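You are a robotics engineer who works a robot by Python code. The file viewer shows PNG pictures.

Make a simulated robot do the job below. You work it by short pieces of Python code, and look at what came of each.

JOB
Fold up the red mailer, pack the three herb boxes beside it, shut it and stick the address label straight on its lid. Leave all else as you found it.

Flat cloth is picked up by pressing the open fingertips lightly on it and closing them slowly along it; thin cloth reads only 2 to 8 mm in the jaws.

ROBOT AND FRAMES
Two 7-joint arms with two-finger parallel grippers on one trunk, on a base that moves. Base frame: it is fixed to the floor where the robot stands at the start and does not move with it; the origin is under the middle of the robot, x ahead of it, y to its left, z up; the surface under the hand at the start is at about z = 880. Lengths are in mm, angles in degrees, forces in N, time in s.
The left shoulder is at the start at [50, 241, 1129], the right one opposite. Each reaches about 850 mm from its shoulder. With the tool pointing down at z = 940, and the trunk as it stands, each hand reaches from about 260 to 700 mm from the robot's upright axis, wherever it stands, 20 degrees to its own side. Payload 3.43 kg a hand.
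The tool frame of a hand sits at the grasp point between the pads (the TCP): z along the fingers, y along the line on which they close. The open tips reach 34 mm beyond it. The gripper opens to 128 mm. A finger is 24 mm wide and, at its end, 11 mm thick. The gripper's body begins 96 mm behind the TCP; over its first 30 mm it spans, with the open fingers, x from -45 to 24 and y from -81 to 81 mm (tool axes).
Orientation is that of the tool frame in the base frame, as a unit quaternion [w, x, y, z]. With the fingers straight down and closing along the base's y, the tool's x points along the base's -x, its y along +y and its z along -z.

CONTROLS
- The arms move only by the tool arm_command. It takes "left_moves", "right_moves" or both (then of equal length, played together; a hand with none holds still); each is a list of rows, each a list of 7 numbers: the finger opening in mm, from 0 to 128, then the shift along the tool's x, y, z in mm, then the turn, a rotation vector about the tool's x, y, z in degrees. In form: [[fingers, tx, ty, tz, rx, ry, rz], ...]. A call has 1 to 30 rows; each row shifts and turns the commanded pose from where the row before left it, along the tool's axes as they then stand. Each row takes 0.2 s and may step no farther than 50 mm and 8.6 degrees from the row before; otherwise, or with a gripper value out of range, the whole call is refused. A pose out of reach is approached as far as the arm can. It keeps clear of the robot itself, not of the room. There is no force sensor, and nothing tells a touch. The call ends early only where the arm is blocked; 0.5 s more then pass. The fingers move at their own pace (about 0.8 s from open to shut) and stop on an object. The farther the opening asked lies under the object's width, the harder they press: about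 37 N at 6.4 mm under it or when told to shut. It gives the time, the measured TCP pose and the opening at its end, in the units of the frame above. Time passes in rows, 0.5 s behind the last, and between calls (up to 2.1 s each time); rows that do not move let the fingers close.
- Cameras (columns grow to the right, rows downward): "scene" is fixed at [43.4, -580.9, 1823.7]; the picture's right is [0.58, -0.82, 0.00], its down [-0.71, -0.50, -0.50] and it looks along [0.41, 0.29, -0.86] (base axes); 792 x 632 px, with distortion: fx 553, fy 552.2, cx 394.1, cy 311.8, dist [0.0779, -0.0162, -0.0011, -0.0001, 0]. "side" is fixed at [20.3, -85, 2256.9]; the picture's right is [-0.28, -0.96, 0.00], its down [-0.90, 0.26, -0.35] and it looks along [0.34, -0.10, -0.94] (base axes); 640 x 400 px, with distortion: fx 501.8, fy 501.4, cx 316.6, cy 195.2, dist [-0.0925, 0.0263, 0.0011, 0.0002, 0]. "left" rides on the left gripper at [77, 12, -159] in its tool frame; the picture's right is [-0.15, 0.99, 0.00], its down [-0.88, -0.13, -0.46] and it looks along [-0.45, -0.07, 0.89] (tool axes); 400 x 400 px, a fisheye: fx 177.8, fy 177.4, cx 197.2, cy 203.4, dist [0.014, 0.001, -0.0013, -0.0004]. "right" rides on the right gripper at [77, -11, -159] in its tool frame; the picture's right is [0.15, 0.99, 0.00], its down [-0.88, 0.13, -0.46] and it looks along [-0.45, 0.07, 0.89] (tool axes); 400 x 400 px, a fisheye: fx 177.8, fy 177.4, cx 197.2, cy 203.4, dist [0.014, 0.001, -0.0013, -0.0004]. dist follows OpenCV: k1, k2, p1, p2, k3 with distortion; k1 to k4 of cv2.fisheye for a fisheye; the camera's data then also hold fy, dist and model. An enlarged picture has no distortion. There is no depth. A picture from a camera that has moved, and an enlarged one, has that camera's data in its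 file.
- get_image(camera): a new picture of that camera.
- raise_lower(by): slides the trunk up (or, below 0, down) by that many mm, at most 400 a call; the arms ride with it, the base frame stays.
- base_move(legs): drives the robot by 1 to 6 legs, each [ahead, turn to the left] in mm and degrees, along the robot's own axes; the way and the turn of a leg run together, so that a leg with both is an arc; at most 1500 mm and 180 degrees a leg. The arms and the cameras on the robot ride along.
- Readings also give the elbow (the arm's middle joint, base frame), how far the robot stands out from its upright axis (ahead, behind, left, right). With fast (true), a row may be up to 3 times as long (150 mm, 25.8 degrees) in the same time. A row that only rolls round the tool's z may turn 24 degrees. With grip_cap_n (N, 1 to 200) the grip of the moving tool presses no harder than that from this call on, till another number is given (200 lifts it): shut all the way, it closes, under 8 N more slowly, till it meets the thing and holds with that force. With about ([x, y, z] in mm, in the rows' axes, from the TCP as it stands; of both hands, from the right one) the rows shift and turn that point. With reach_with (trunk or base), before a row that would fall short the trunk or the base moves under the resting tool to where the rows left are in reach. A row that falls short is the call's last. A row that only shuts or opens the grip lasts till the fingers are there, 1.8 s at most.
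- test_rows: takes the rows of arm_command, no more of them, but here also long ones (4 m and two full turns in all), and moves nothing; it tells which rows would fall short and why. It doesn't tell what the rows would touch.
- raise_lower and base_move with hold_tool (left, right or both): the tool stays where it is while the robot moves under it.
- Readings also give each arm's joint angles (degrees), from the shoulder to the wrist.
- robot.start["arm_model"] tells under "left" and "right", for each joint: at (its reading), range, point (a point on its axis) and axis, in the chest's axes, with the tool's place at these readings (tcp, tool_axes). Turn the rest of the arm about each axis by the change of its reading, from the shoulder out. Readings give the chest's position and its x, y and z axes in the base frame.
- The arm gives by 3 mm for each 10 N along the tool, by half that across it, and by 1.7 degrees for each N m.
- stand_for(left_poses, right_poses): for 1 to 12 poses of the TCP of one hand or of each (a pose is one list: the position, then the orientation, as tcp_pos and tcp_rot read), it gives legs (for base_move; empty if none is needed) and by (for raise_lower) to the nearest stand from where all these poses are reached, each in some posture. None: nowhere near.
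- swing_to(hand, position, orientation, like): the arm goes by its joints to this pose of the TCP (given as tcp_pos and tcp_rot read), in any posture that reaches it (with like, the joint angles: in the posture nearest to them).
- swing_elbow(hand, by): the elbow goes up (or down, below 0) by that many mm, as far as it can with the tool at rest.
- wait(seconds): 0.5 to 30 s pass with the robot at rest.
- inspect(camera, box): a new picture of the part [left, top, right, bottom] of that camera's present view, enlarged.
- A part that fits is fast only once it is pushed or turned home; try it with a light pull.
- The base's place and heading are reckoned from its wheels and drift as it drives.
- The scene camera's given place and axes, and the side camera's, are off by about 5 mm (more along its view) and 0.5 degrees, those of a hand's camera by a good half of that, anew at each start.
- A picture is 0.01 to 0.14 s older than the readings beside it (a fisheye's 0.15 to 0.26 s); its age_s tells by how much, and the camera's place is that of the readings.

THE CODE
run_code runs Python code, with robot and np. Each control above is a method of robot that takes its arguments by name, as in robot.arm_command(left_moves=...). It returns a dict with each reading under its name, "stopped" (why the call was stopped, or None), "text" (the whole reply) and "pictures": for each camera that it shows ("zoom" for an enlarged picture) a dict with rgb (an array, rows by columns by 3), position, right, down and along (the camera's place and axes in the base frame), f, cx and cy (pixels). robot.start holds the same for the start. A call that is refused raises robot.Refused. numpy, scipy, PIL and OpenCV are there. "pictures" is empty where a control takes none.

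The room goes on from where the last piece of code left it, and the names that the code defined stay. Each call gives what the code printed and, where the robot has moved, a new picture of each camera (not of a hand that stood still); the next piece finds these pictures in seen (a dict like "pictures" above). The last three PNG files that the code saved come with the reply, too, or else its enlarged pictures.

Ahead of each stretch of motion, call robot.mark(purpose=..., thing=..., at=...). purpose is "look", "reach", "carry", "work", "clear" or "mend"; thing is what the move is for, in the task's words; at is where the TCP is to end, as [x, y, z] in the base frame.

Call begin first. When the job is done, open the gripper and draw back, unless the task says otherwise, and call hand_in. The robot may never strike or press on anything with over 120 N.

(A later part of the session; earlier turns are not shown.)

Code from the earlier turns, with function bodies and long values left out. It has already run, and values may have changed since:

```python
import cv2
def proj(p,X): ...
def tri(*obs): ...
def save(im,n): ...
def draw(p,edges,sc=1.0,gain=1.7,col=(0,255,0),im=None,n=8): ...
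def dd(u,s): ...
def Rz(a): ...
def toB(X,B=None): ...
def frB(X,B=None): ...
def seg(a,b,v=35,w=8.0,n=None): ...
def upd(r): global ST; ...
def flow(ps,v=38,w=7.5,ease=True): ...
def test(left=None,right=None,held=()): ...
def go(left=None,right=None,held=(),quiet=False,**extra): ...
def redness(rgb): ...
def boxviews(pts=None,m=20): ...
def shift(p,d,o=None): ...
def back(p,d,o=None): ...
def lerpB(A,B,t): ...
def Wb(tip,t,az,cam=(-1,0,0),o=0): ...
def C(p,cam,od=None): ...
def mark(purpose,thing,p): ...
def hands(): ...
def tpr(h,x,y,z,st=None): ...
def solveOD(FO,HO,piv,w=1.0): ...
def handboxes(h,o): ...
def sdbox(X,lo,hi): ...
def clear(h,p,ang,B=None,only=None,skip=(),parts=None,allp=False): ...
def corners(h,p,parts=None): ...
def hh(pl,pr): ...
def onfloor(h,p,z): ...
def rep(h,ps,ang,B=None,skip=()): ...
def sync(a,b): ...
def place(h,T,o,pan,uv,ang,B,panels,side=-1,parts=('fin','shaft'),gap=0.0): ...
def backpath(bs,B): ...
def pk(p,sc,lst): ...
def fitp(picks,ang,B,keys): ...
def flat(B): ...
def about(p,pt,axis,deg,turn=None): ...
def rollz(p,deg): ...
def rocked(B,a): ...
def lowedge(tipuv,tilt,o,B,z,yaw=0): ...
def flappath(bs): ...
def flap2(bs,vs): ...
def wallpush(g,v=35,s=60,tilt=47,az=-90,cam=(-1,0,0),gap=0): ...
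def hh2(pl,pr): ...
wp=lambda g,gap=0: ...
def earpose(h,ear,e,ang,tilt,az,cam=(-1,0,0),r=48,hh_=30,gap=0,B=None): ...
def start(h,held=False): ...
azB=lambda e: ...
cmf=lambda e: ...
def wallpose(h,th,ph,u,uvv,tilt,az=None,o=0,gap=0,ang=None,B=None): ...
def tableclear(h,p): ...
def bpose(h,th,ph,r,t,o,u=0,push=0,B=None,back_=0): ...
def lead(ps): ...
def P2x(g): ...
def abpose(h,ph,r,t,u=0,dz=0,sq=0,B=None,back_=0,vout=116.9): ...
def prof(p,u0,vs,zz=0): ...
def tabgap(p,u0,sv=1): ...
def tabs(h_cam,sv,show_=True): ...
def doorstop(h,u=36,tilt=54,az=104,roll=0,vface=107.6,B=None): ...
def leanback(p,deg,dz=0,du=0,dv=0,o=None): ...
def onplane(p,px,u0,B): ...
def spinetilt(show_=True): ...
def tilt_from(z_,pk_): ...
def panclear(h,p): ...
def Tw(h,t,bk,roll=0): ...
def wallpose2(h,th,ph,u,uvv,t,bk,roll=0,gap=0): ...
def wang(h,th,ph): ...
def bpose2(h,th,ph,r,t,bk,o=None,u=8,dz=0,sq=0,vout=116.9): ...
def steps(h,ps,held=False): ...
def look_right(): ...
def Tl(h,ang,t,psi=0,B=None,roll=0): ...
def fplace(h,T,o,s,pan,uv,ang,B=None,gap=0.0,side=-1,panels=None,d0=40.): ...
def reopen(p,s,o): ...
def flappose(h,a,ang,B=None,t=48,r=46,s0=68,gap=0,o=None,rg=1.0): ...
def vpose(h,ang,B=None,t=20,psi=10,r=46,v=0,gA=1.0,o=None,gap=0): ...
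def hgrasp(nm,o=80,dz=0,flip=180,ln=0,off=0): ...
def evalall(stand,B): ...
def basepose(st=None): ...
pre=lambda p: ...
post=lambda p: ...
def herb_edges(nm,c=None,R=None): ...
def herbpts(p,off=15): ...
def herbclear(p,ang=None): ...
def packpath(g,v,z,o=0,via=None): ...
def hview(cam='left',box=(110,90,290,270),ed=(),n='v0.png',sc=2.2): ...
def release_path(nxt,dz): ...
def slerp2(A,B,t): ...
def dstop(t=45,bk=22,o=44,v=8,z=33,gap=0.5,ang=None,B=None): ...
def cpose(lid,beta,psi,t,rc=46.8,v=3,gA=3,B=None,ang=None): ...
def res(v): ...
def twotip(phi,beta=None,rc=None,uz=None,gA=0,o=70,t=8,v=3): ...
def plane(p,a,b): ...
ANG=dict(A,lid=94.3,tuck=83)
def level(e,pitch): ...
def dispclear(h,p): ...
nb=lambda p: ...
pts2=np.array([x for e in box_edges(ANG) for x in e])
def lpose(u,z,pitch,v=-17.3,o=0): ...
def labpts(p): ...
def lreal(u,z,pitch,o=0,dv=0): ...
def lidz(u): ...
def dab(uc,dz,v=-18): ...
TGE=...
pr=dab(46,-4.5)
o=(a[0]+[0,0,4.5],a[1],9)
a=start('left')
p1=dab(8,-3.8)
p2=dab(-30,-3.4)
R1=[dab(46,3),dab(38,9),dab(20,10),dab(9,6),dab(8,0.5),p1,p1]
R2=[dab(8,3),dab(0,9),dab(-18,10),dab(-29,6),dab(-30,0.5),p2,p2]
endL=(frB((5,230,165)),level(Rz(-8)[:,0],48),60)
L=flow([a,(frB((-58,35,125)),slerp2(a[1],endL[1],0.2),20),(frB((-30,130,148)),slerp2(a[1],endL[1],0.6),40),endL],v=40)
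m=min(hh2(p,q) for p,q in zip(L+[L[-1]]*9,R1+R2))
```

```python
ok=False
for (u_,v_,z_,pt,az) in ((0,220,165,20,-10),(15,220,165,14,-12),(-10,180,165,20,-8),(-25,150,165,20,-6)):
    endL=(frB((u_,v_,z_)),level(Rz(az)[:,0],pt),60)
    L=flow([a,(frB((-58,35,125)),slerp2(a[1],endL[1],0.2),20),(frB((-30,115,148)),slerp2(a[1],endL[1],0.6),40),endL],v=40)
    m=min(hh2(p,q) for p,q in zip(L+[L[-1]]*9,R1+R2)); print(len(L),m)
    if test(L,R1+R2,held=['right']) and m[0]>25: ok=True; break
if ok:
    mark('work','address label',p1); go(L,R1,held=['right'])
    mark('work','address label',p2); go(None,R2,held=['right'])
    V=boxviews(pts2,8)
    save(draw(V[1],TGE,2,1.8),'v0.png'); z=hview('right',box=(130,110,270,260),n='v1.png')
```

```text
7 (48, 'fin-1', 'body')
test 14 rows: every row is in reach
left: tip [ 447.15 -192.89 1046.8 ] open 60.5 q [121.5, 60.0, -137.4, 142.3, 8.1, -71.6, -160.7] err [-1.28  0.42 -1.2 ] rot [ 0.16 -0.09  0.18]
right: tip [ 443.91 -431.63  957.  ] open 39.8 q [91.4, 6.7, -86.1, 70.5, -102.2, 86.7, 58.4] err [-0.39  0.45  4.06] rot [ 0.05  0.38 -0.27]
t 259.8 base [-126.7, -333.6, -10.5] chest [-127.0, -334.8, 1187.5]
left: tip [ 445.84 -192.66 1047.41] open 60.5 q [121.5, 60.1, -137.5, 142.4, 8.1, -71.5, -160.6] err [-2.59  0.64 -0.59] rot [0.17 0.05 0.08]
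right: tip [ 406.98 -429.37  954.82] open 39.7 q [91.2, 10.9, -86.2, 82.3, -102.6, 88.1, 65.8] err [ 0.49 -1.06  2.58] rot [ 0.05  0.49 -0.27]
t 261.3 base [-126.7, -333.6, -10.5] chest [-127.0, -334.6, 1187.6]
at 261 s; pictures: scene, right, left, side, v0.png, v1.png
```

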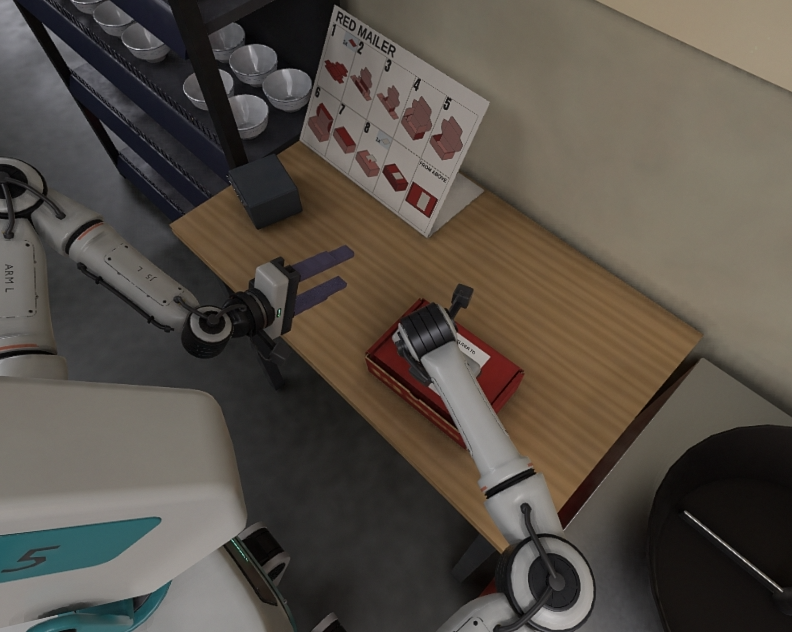

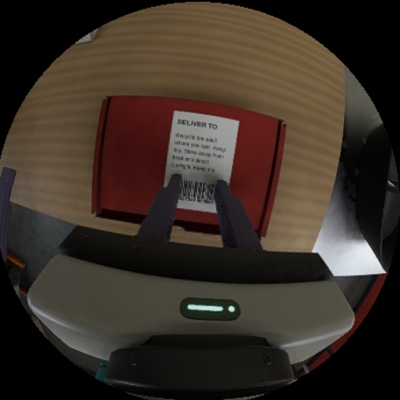

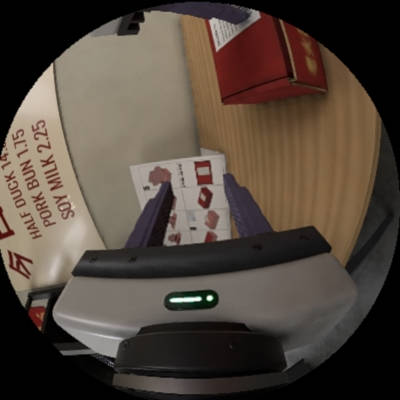

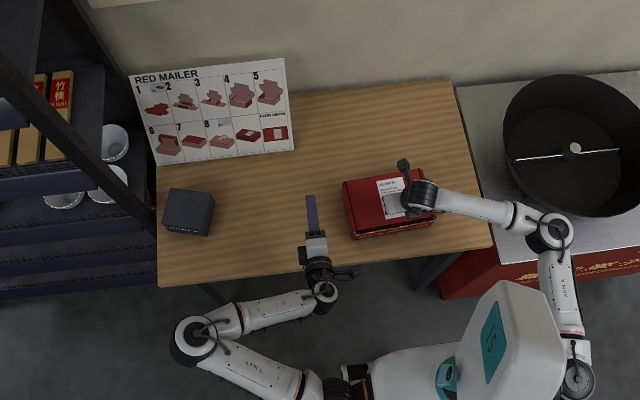

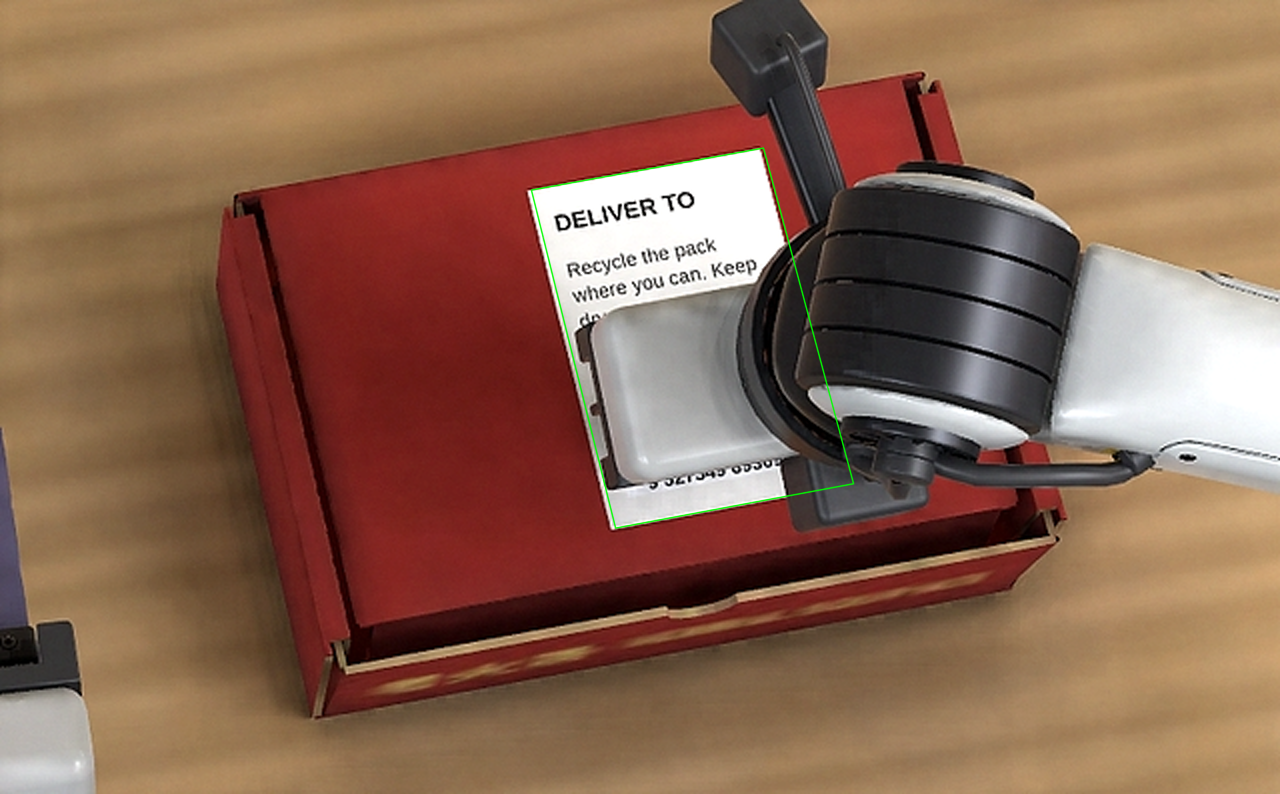

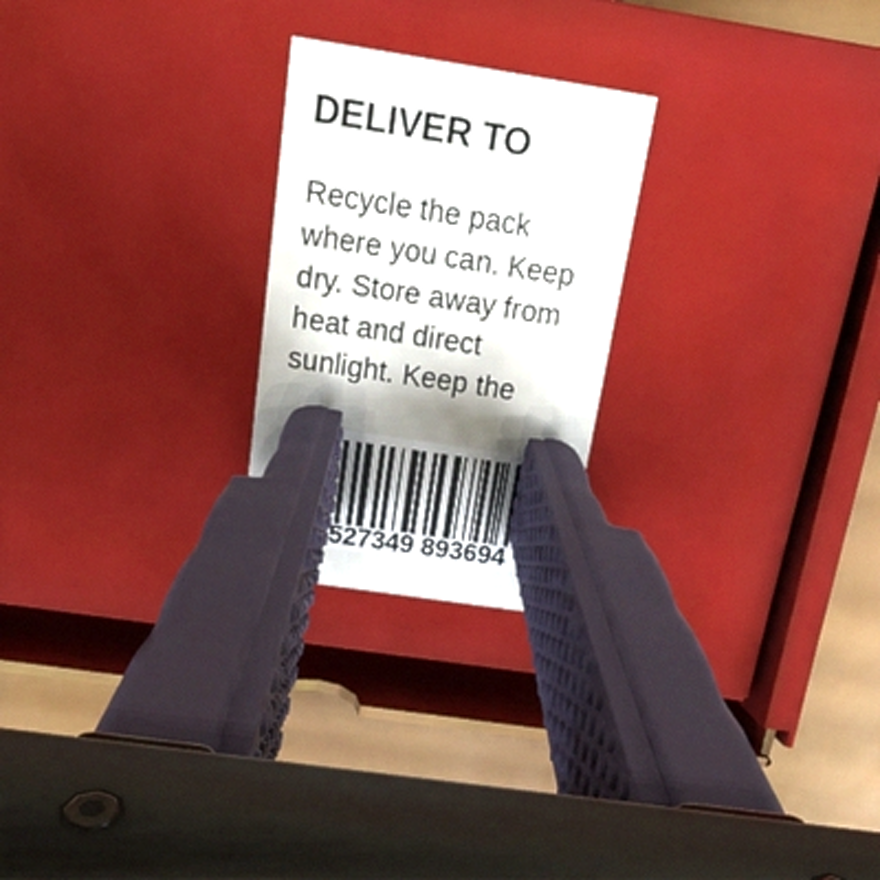

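```python
p3=dab(-30,-5.4); mark('work','address label',p3); go(None,[p3,p3],held=['right'])
endR=Wb((-25,-235,190),16,200,(1,0,0),90)
Rr=[dab(-30,2)]+flow([dab(-30,2),dab(-30,28),Wb((-20,-110,160),15,190,(1,0,0),65),endR],v=38)
print(['%.0f'%clear('right',p,ANG)[0] for p in Rr],min(panclear('right',p) for p in Rr))
if test(None,Rr,held=['right']):
    mark('clear','red mailer',endR); go(None,Rr,held=['right'])
    V=boxviews(pts2,8)
    for i,p in enumerate(V): save(draw(p,[],1.6 if i==0 else 2,1.8),'v%d.png'%i)
    Lw=C(robot.get_image(camera='left')['pictures']['left'],'left'); c=proj(Lw,frB([[0,0,60]]))[0]; print(c)
    z=hview('left',box=(float(c[0]-60),0,float(c[0]+70),130),n='v2.png')
```

```text
left: tip [ 445.34 -192.96 1047.51] open 60.5 q [121.5, 60.1, -137.5, 142.4, 8.1, -71.5, -160.6] err [-3.1   0.34 -0.49] rot [0.17 0.05 0.08]
right: tip [ 406.98 -429.37  954.72] open 39.7 q [91.1, 10.7, -86.2, 82.0, -102.6, 88.1, 65.7] err [ 0.49 -1.06  4.48] rot [ 0.05  0.49 -0.27]
t 261.8 base [-126.8, -333.6, -10.5] chest [-127.7, -334.7, 1187.6]
['3', '26', '48', '64', '84', '96', '109', '122', '134'] 155
test 9 rows: every row is in reach
left: tip [ 446.95 -192.57 1046.57] open 60.5 q [120.7, 59.9, -137.7, 142.2, 7.2, -71.7, -160.1] err [-1.49  0.73 -1.43] rot [ 0.11 -0.11 -0.01]
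right: tip [ 380.32 -642.68 1072.78] open 89.5 q [97.4, 43.7, -74.8, 90.5, -90.2, 95.2, 42.6] err [ 1.95  0.9  -0.22] rot [ 0.36  0.01 -0.15]
t 264.1 base [-126.7, -333.6, -10.5] chest [-126.9, -335.4, 1191.3]
[239.7   21.42]
at 264 s; pictures: scene, right, side, v0.png, v1.png, v2.png
```

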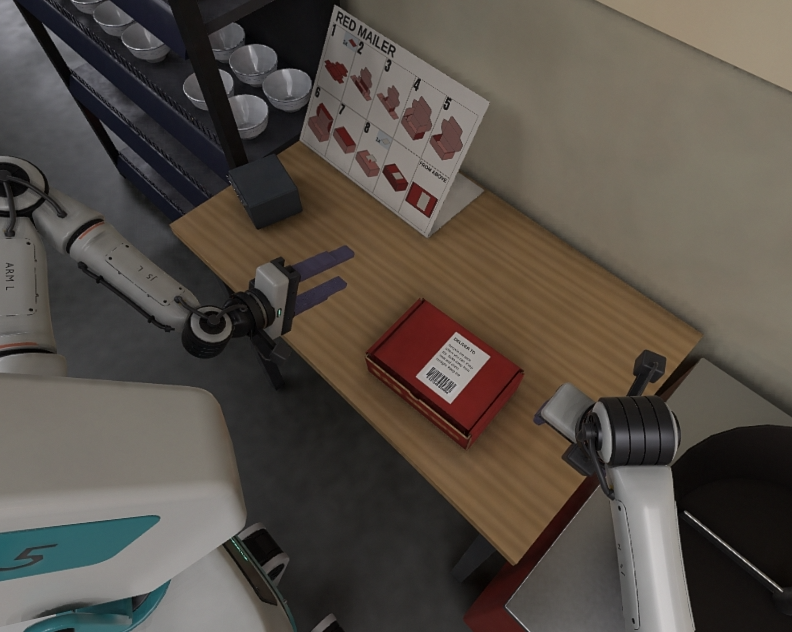

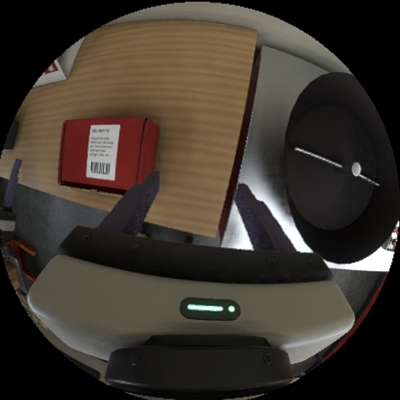

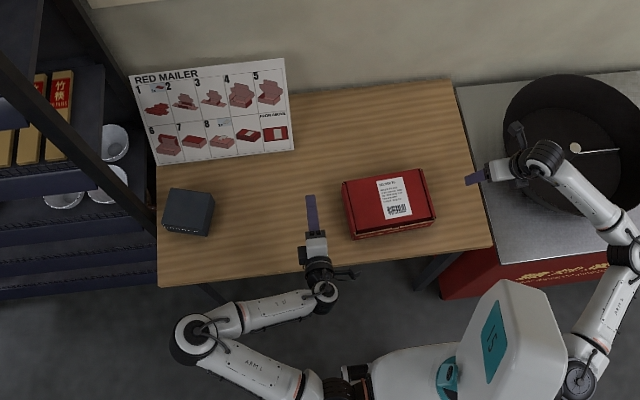

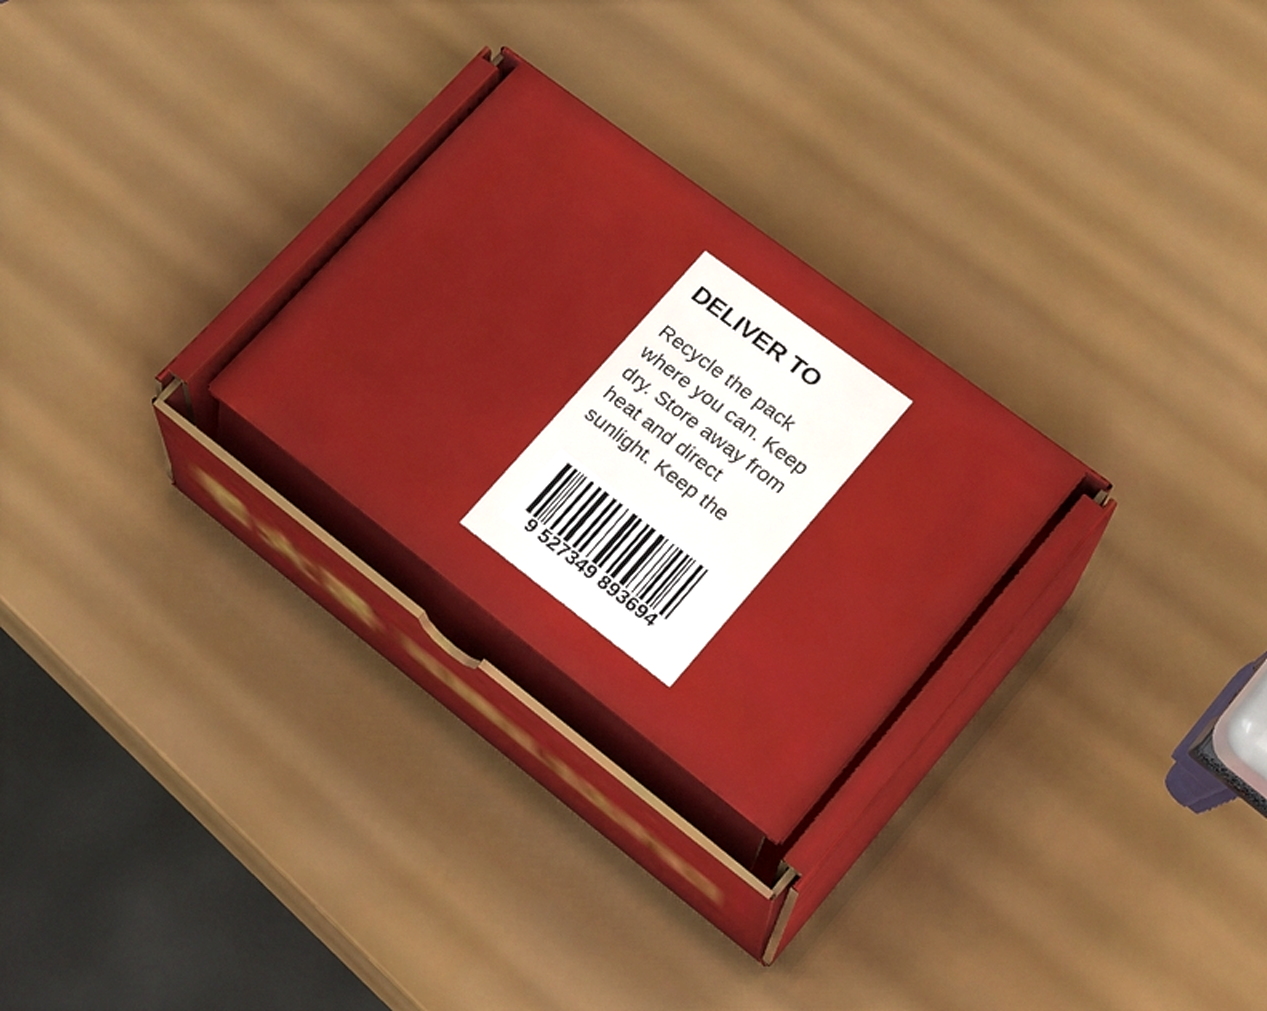

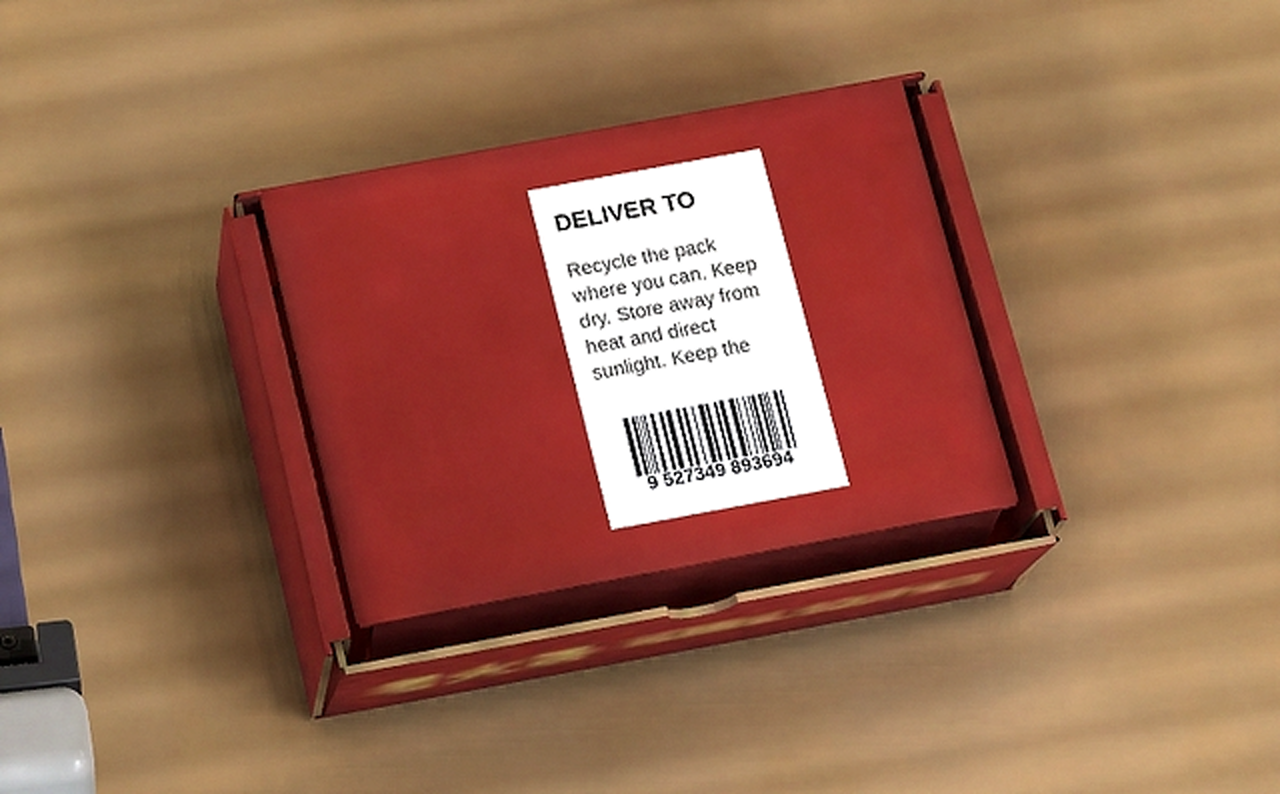

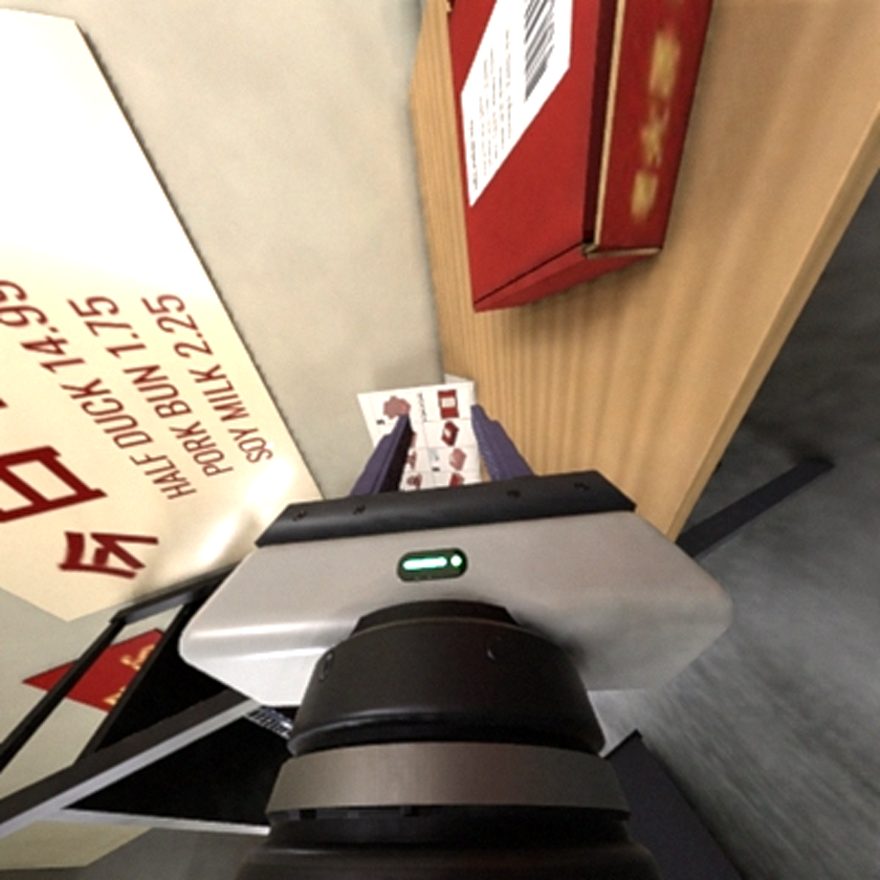

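```python
V0=V
XL=np.array([toB(tri((V[0],dd(a_,1.6)),(V[1],dd(b_,2)))[0]) for a_,b_ in (((705,251),(527,190)),((912,402),(761,149)),((670,686),(850,485)),((460,522),(611,530)))]); print(XL.round(1))
f=(XL[0]+XL[1])/2; n_=(XL[2]+XL[3])/2; print('label turn against the box',np.degrees(np.arctan2(f[1]-n_[1],f[0]-n_[0])).round(2))
r=upd(robot.wait(seconds=8))
V=boxviews(pts2,8)
for a_,b_ in zip(V0,V):
    g0,g1=[cv2.GaussianBlur(redness(x['rgb']).astype(np.float32),(0,0),1.5) for x in (a_,b_)]; print('change',np.percentile(np.abs(g0-g1),[50,99,99.9]).round(3))
save(draw(V[0],[],1.6,1.8),'v0.png')
for i,c in enumerate(('scene','side')):
    n=robot.get_image(camera=c)['pictures'][c]['rgb']; s=robot.start['pictures'][c]['rgb']
    save(np.clip(np.hstack([s,n])*1.7,0,255).astype(np.uint8),'v%d.png'%(i+1))
```

```text
[[ 62.9  21.4  72.8]
 [ 62.1 -54.8  74.1]
 [-51.3 -54.8  69.8]
 [-51.2  21.4  68.8]]
label turn against the box -0.02
change [0.   0.01 0.03]
change [0.   0.01 0.03]
at 272 s; pictures: scene, side, v0.png, v1.png, v2.png
```

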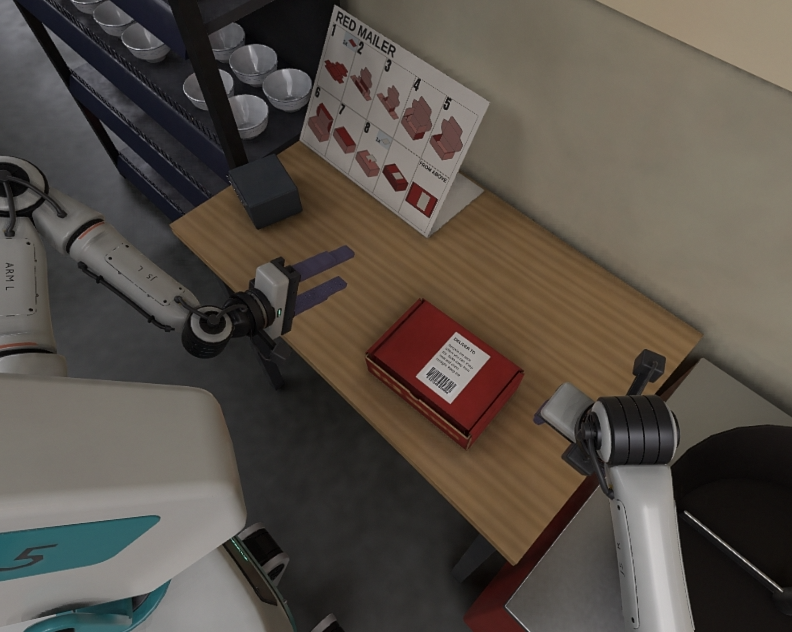

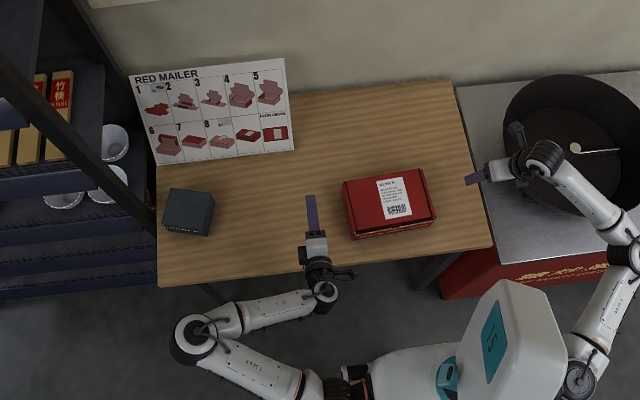

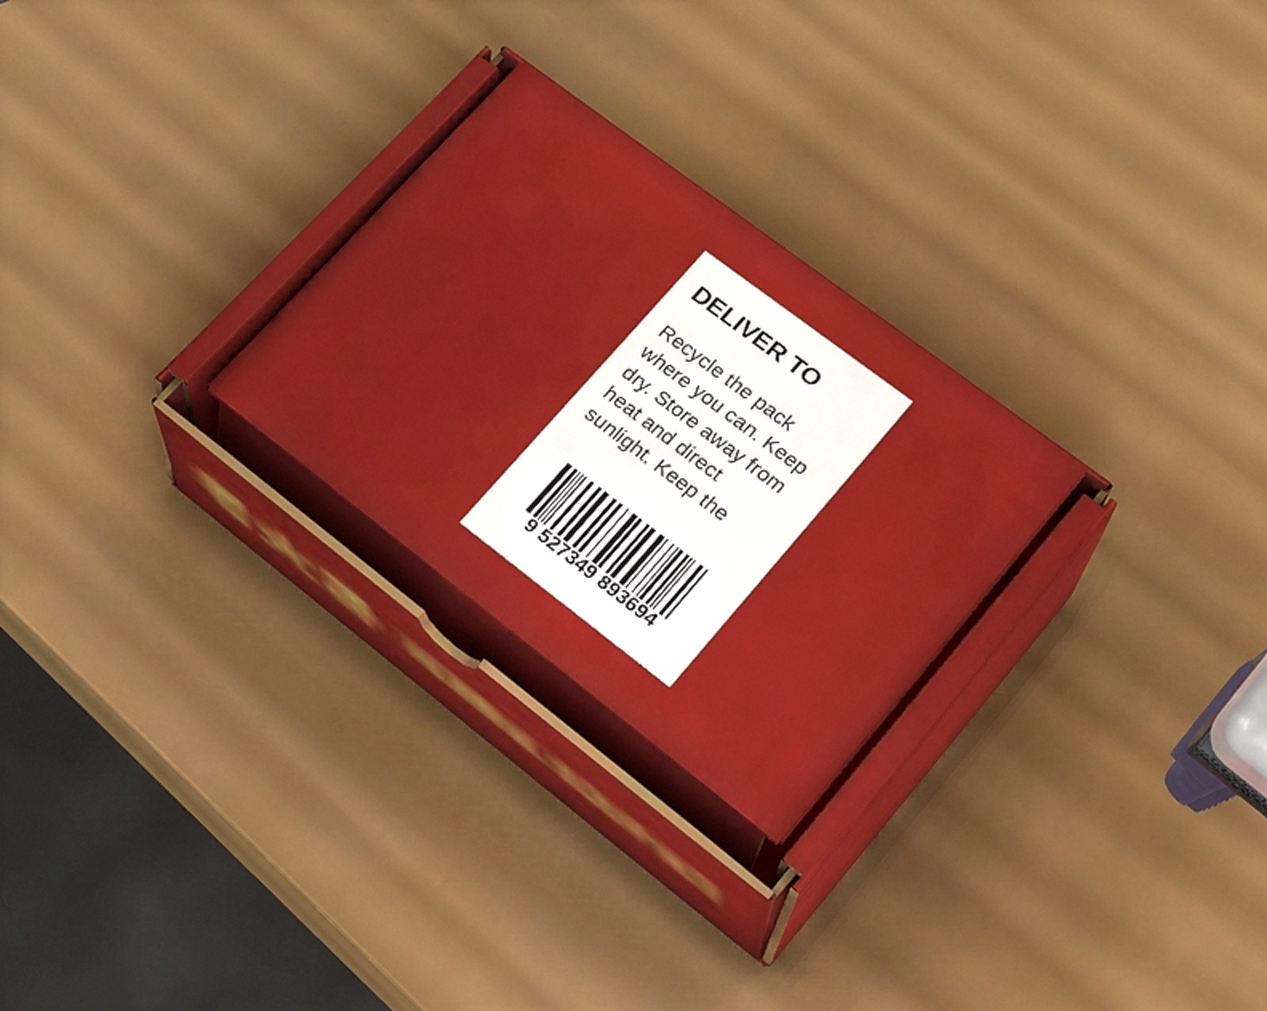

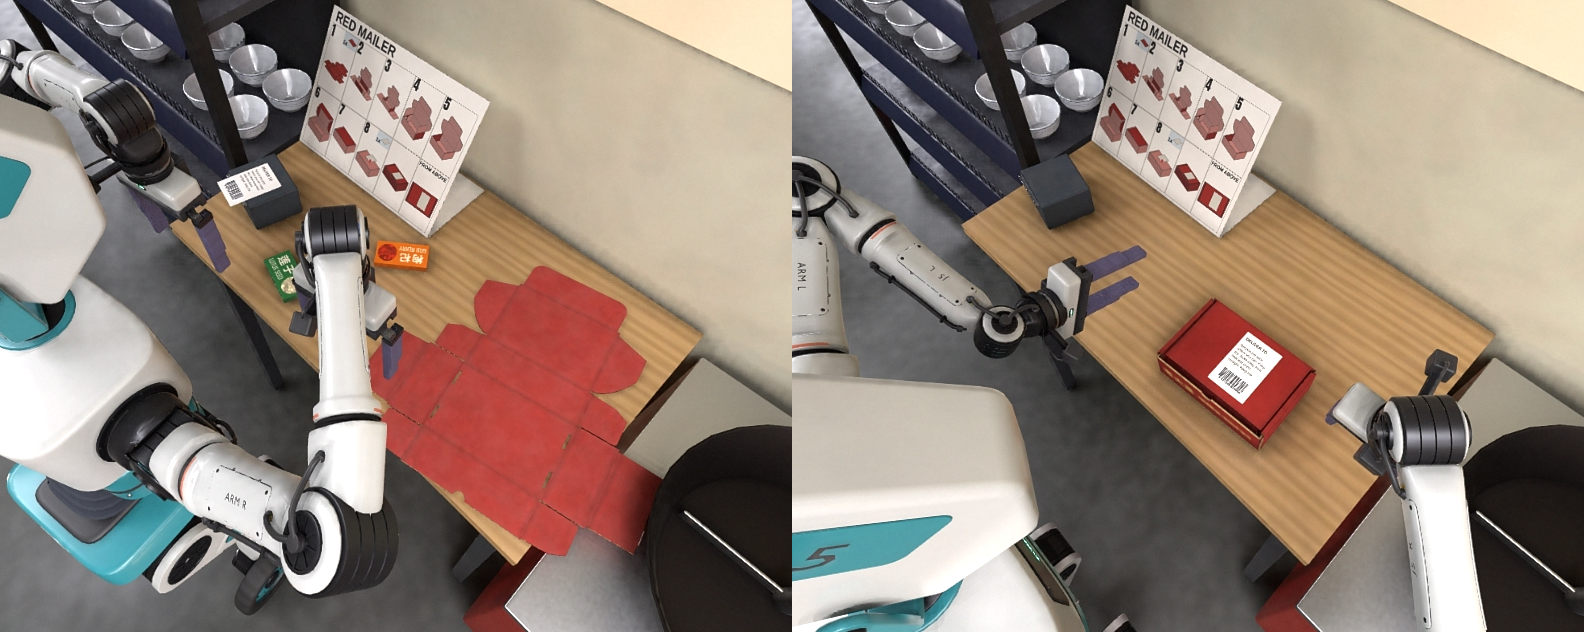

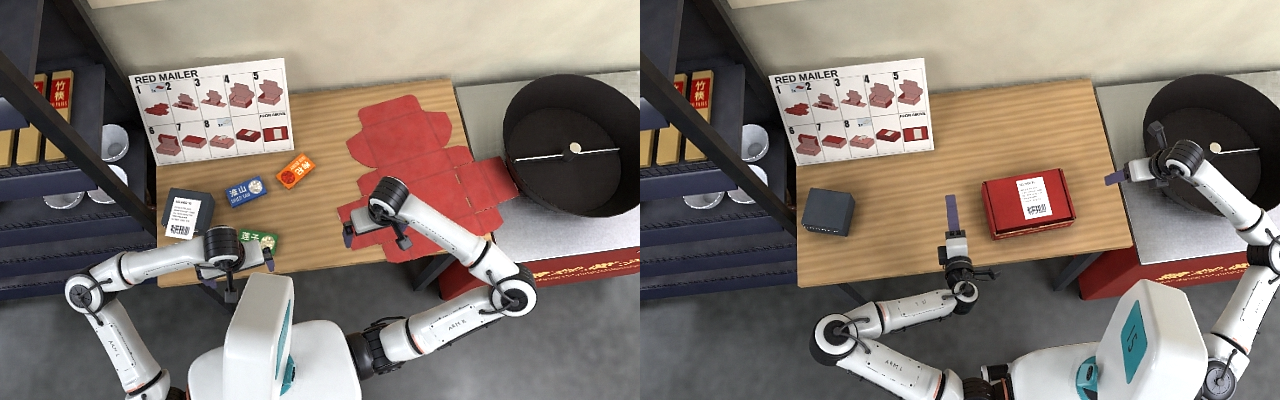

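Request:
hand_in()

```text
Handed in.
```

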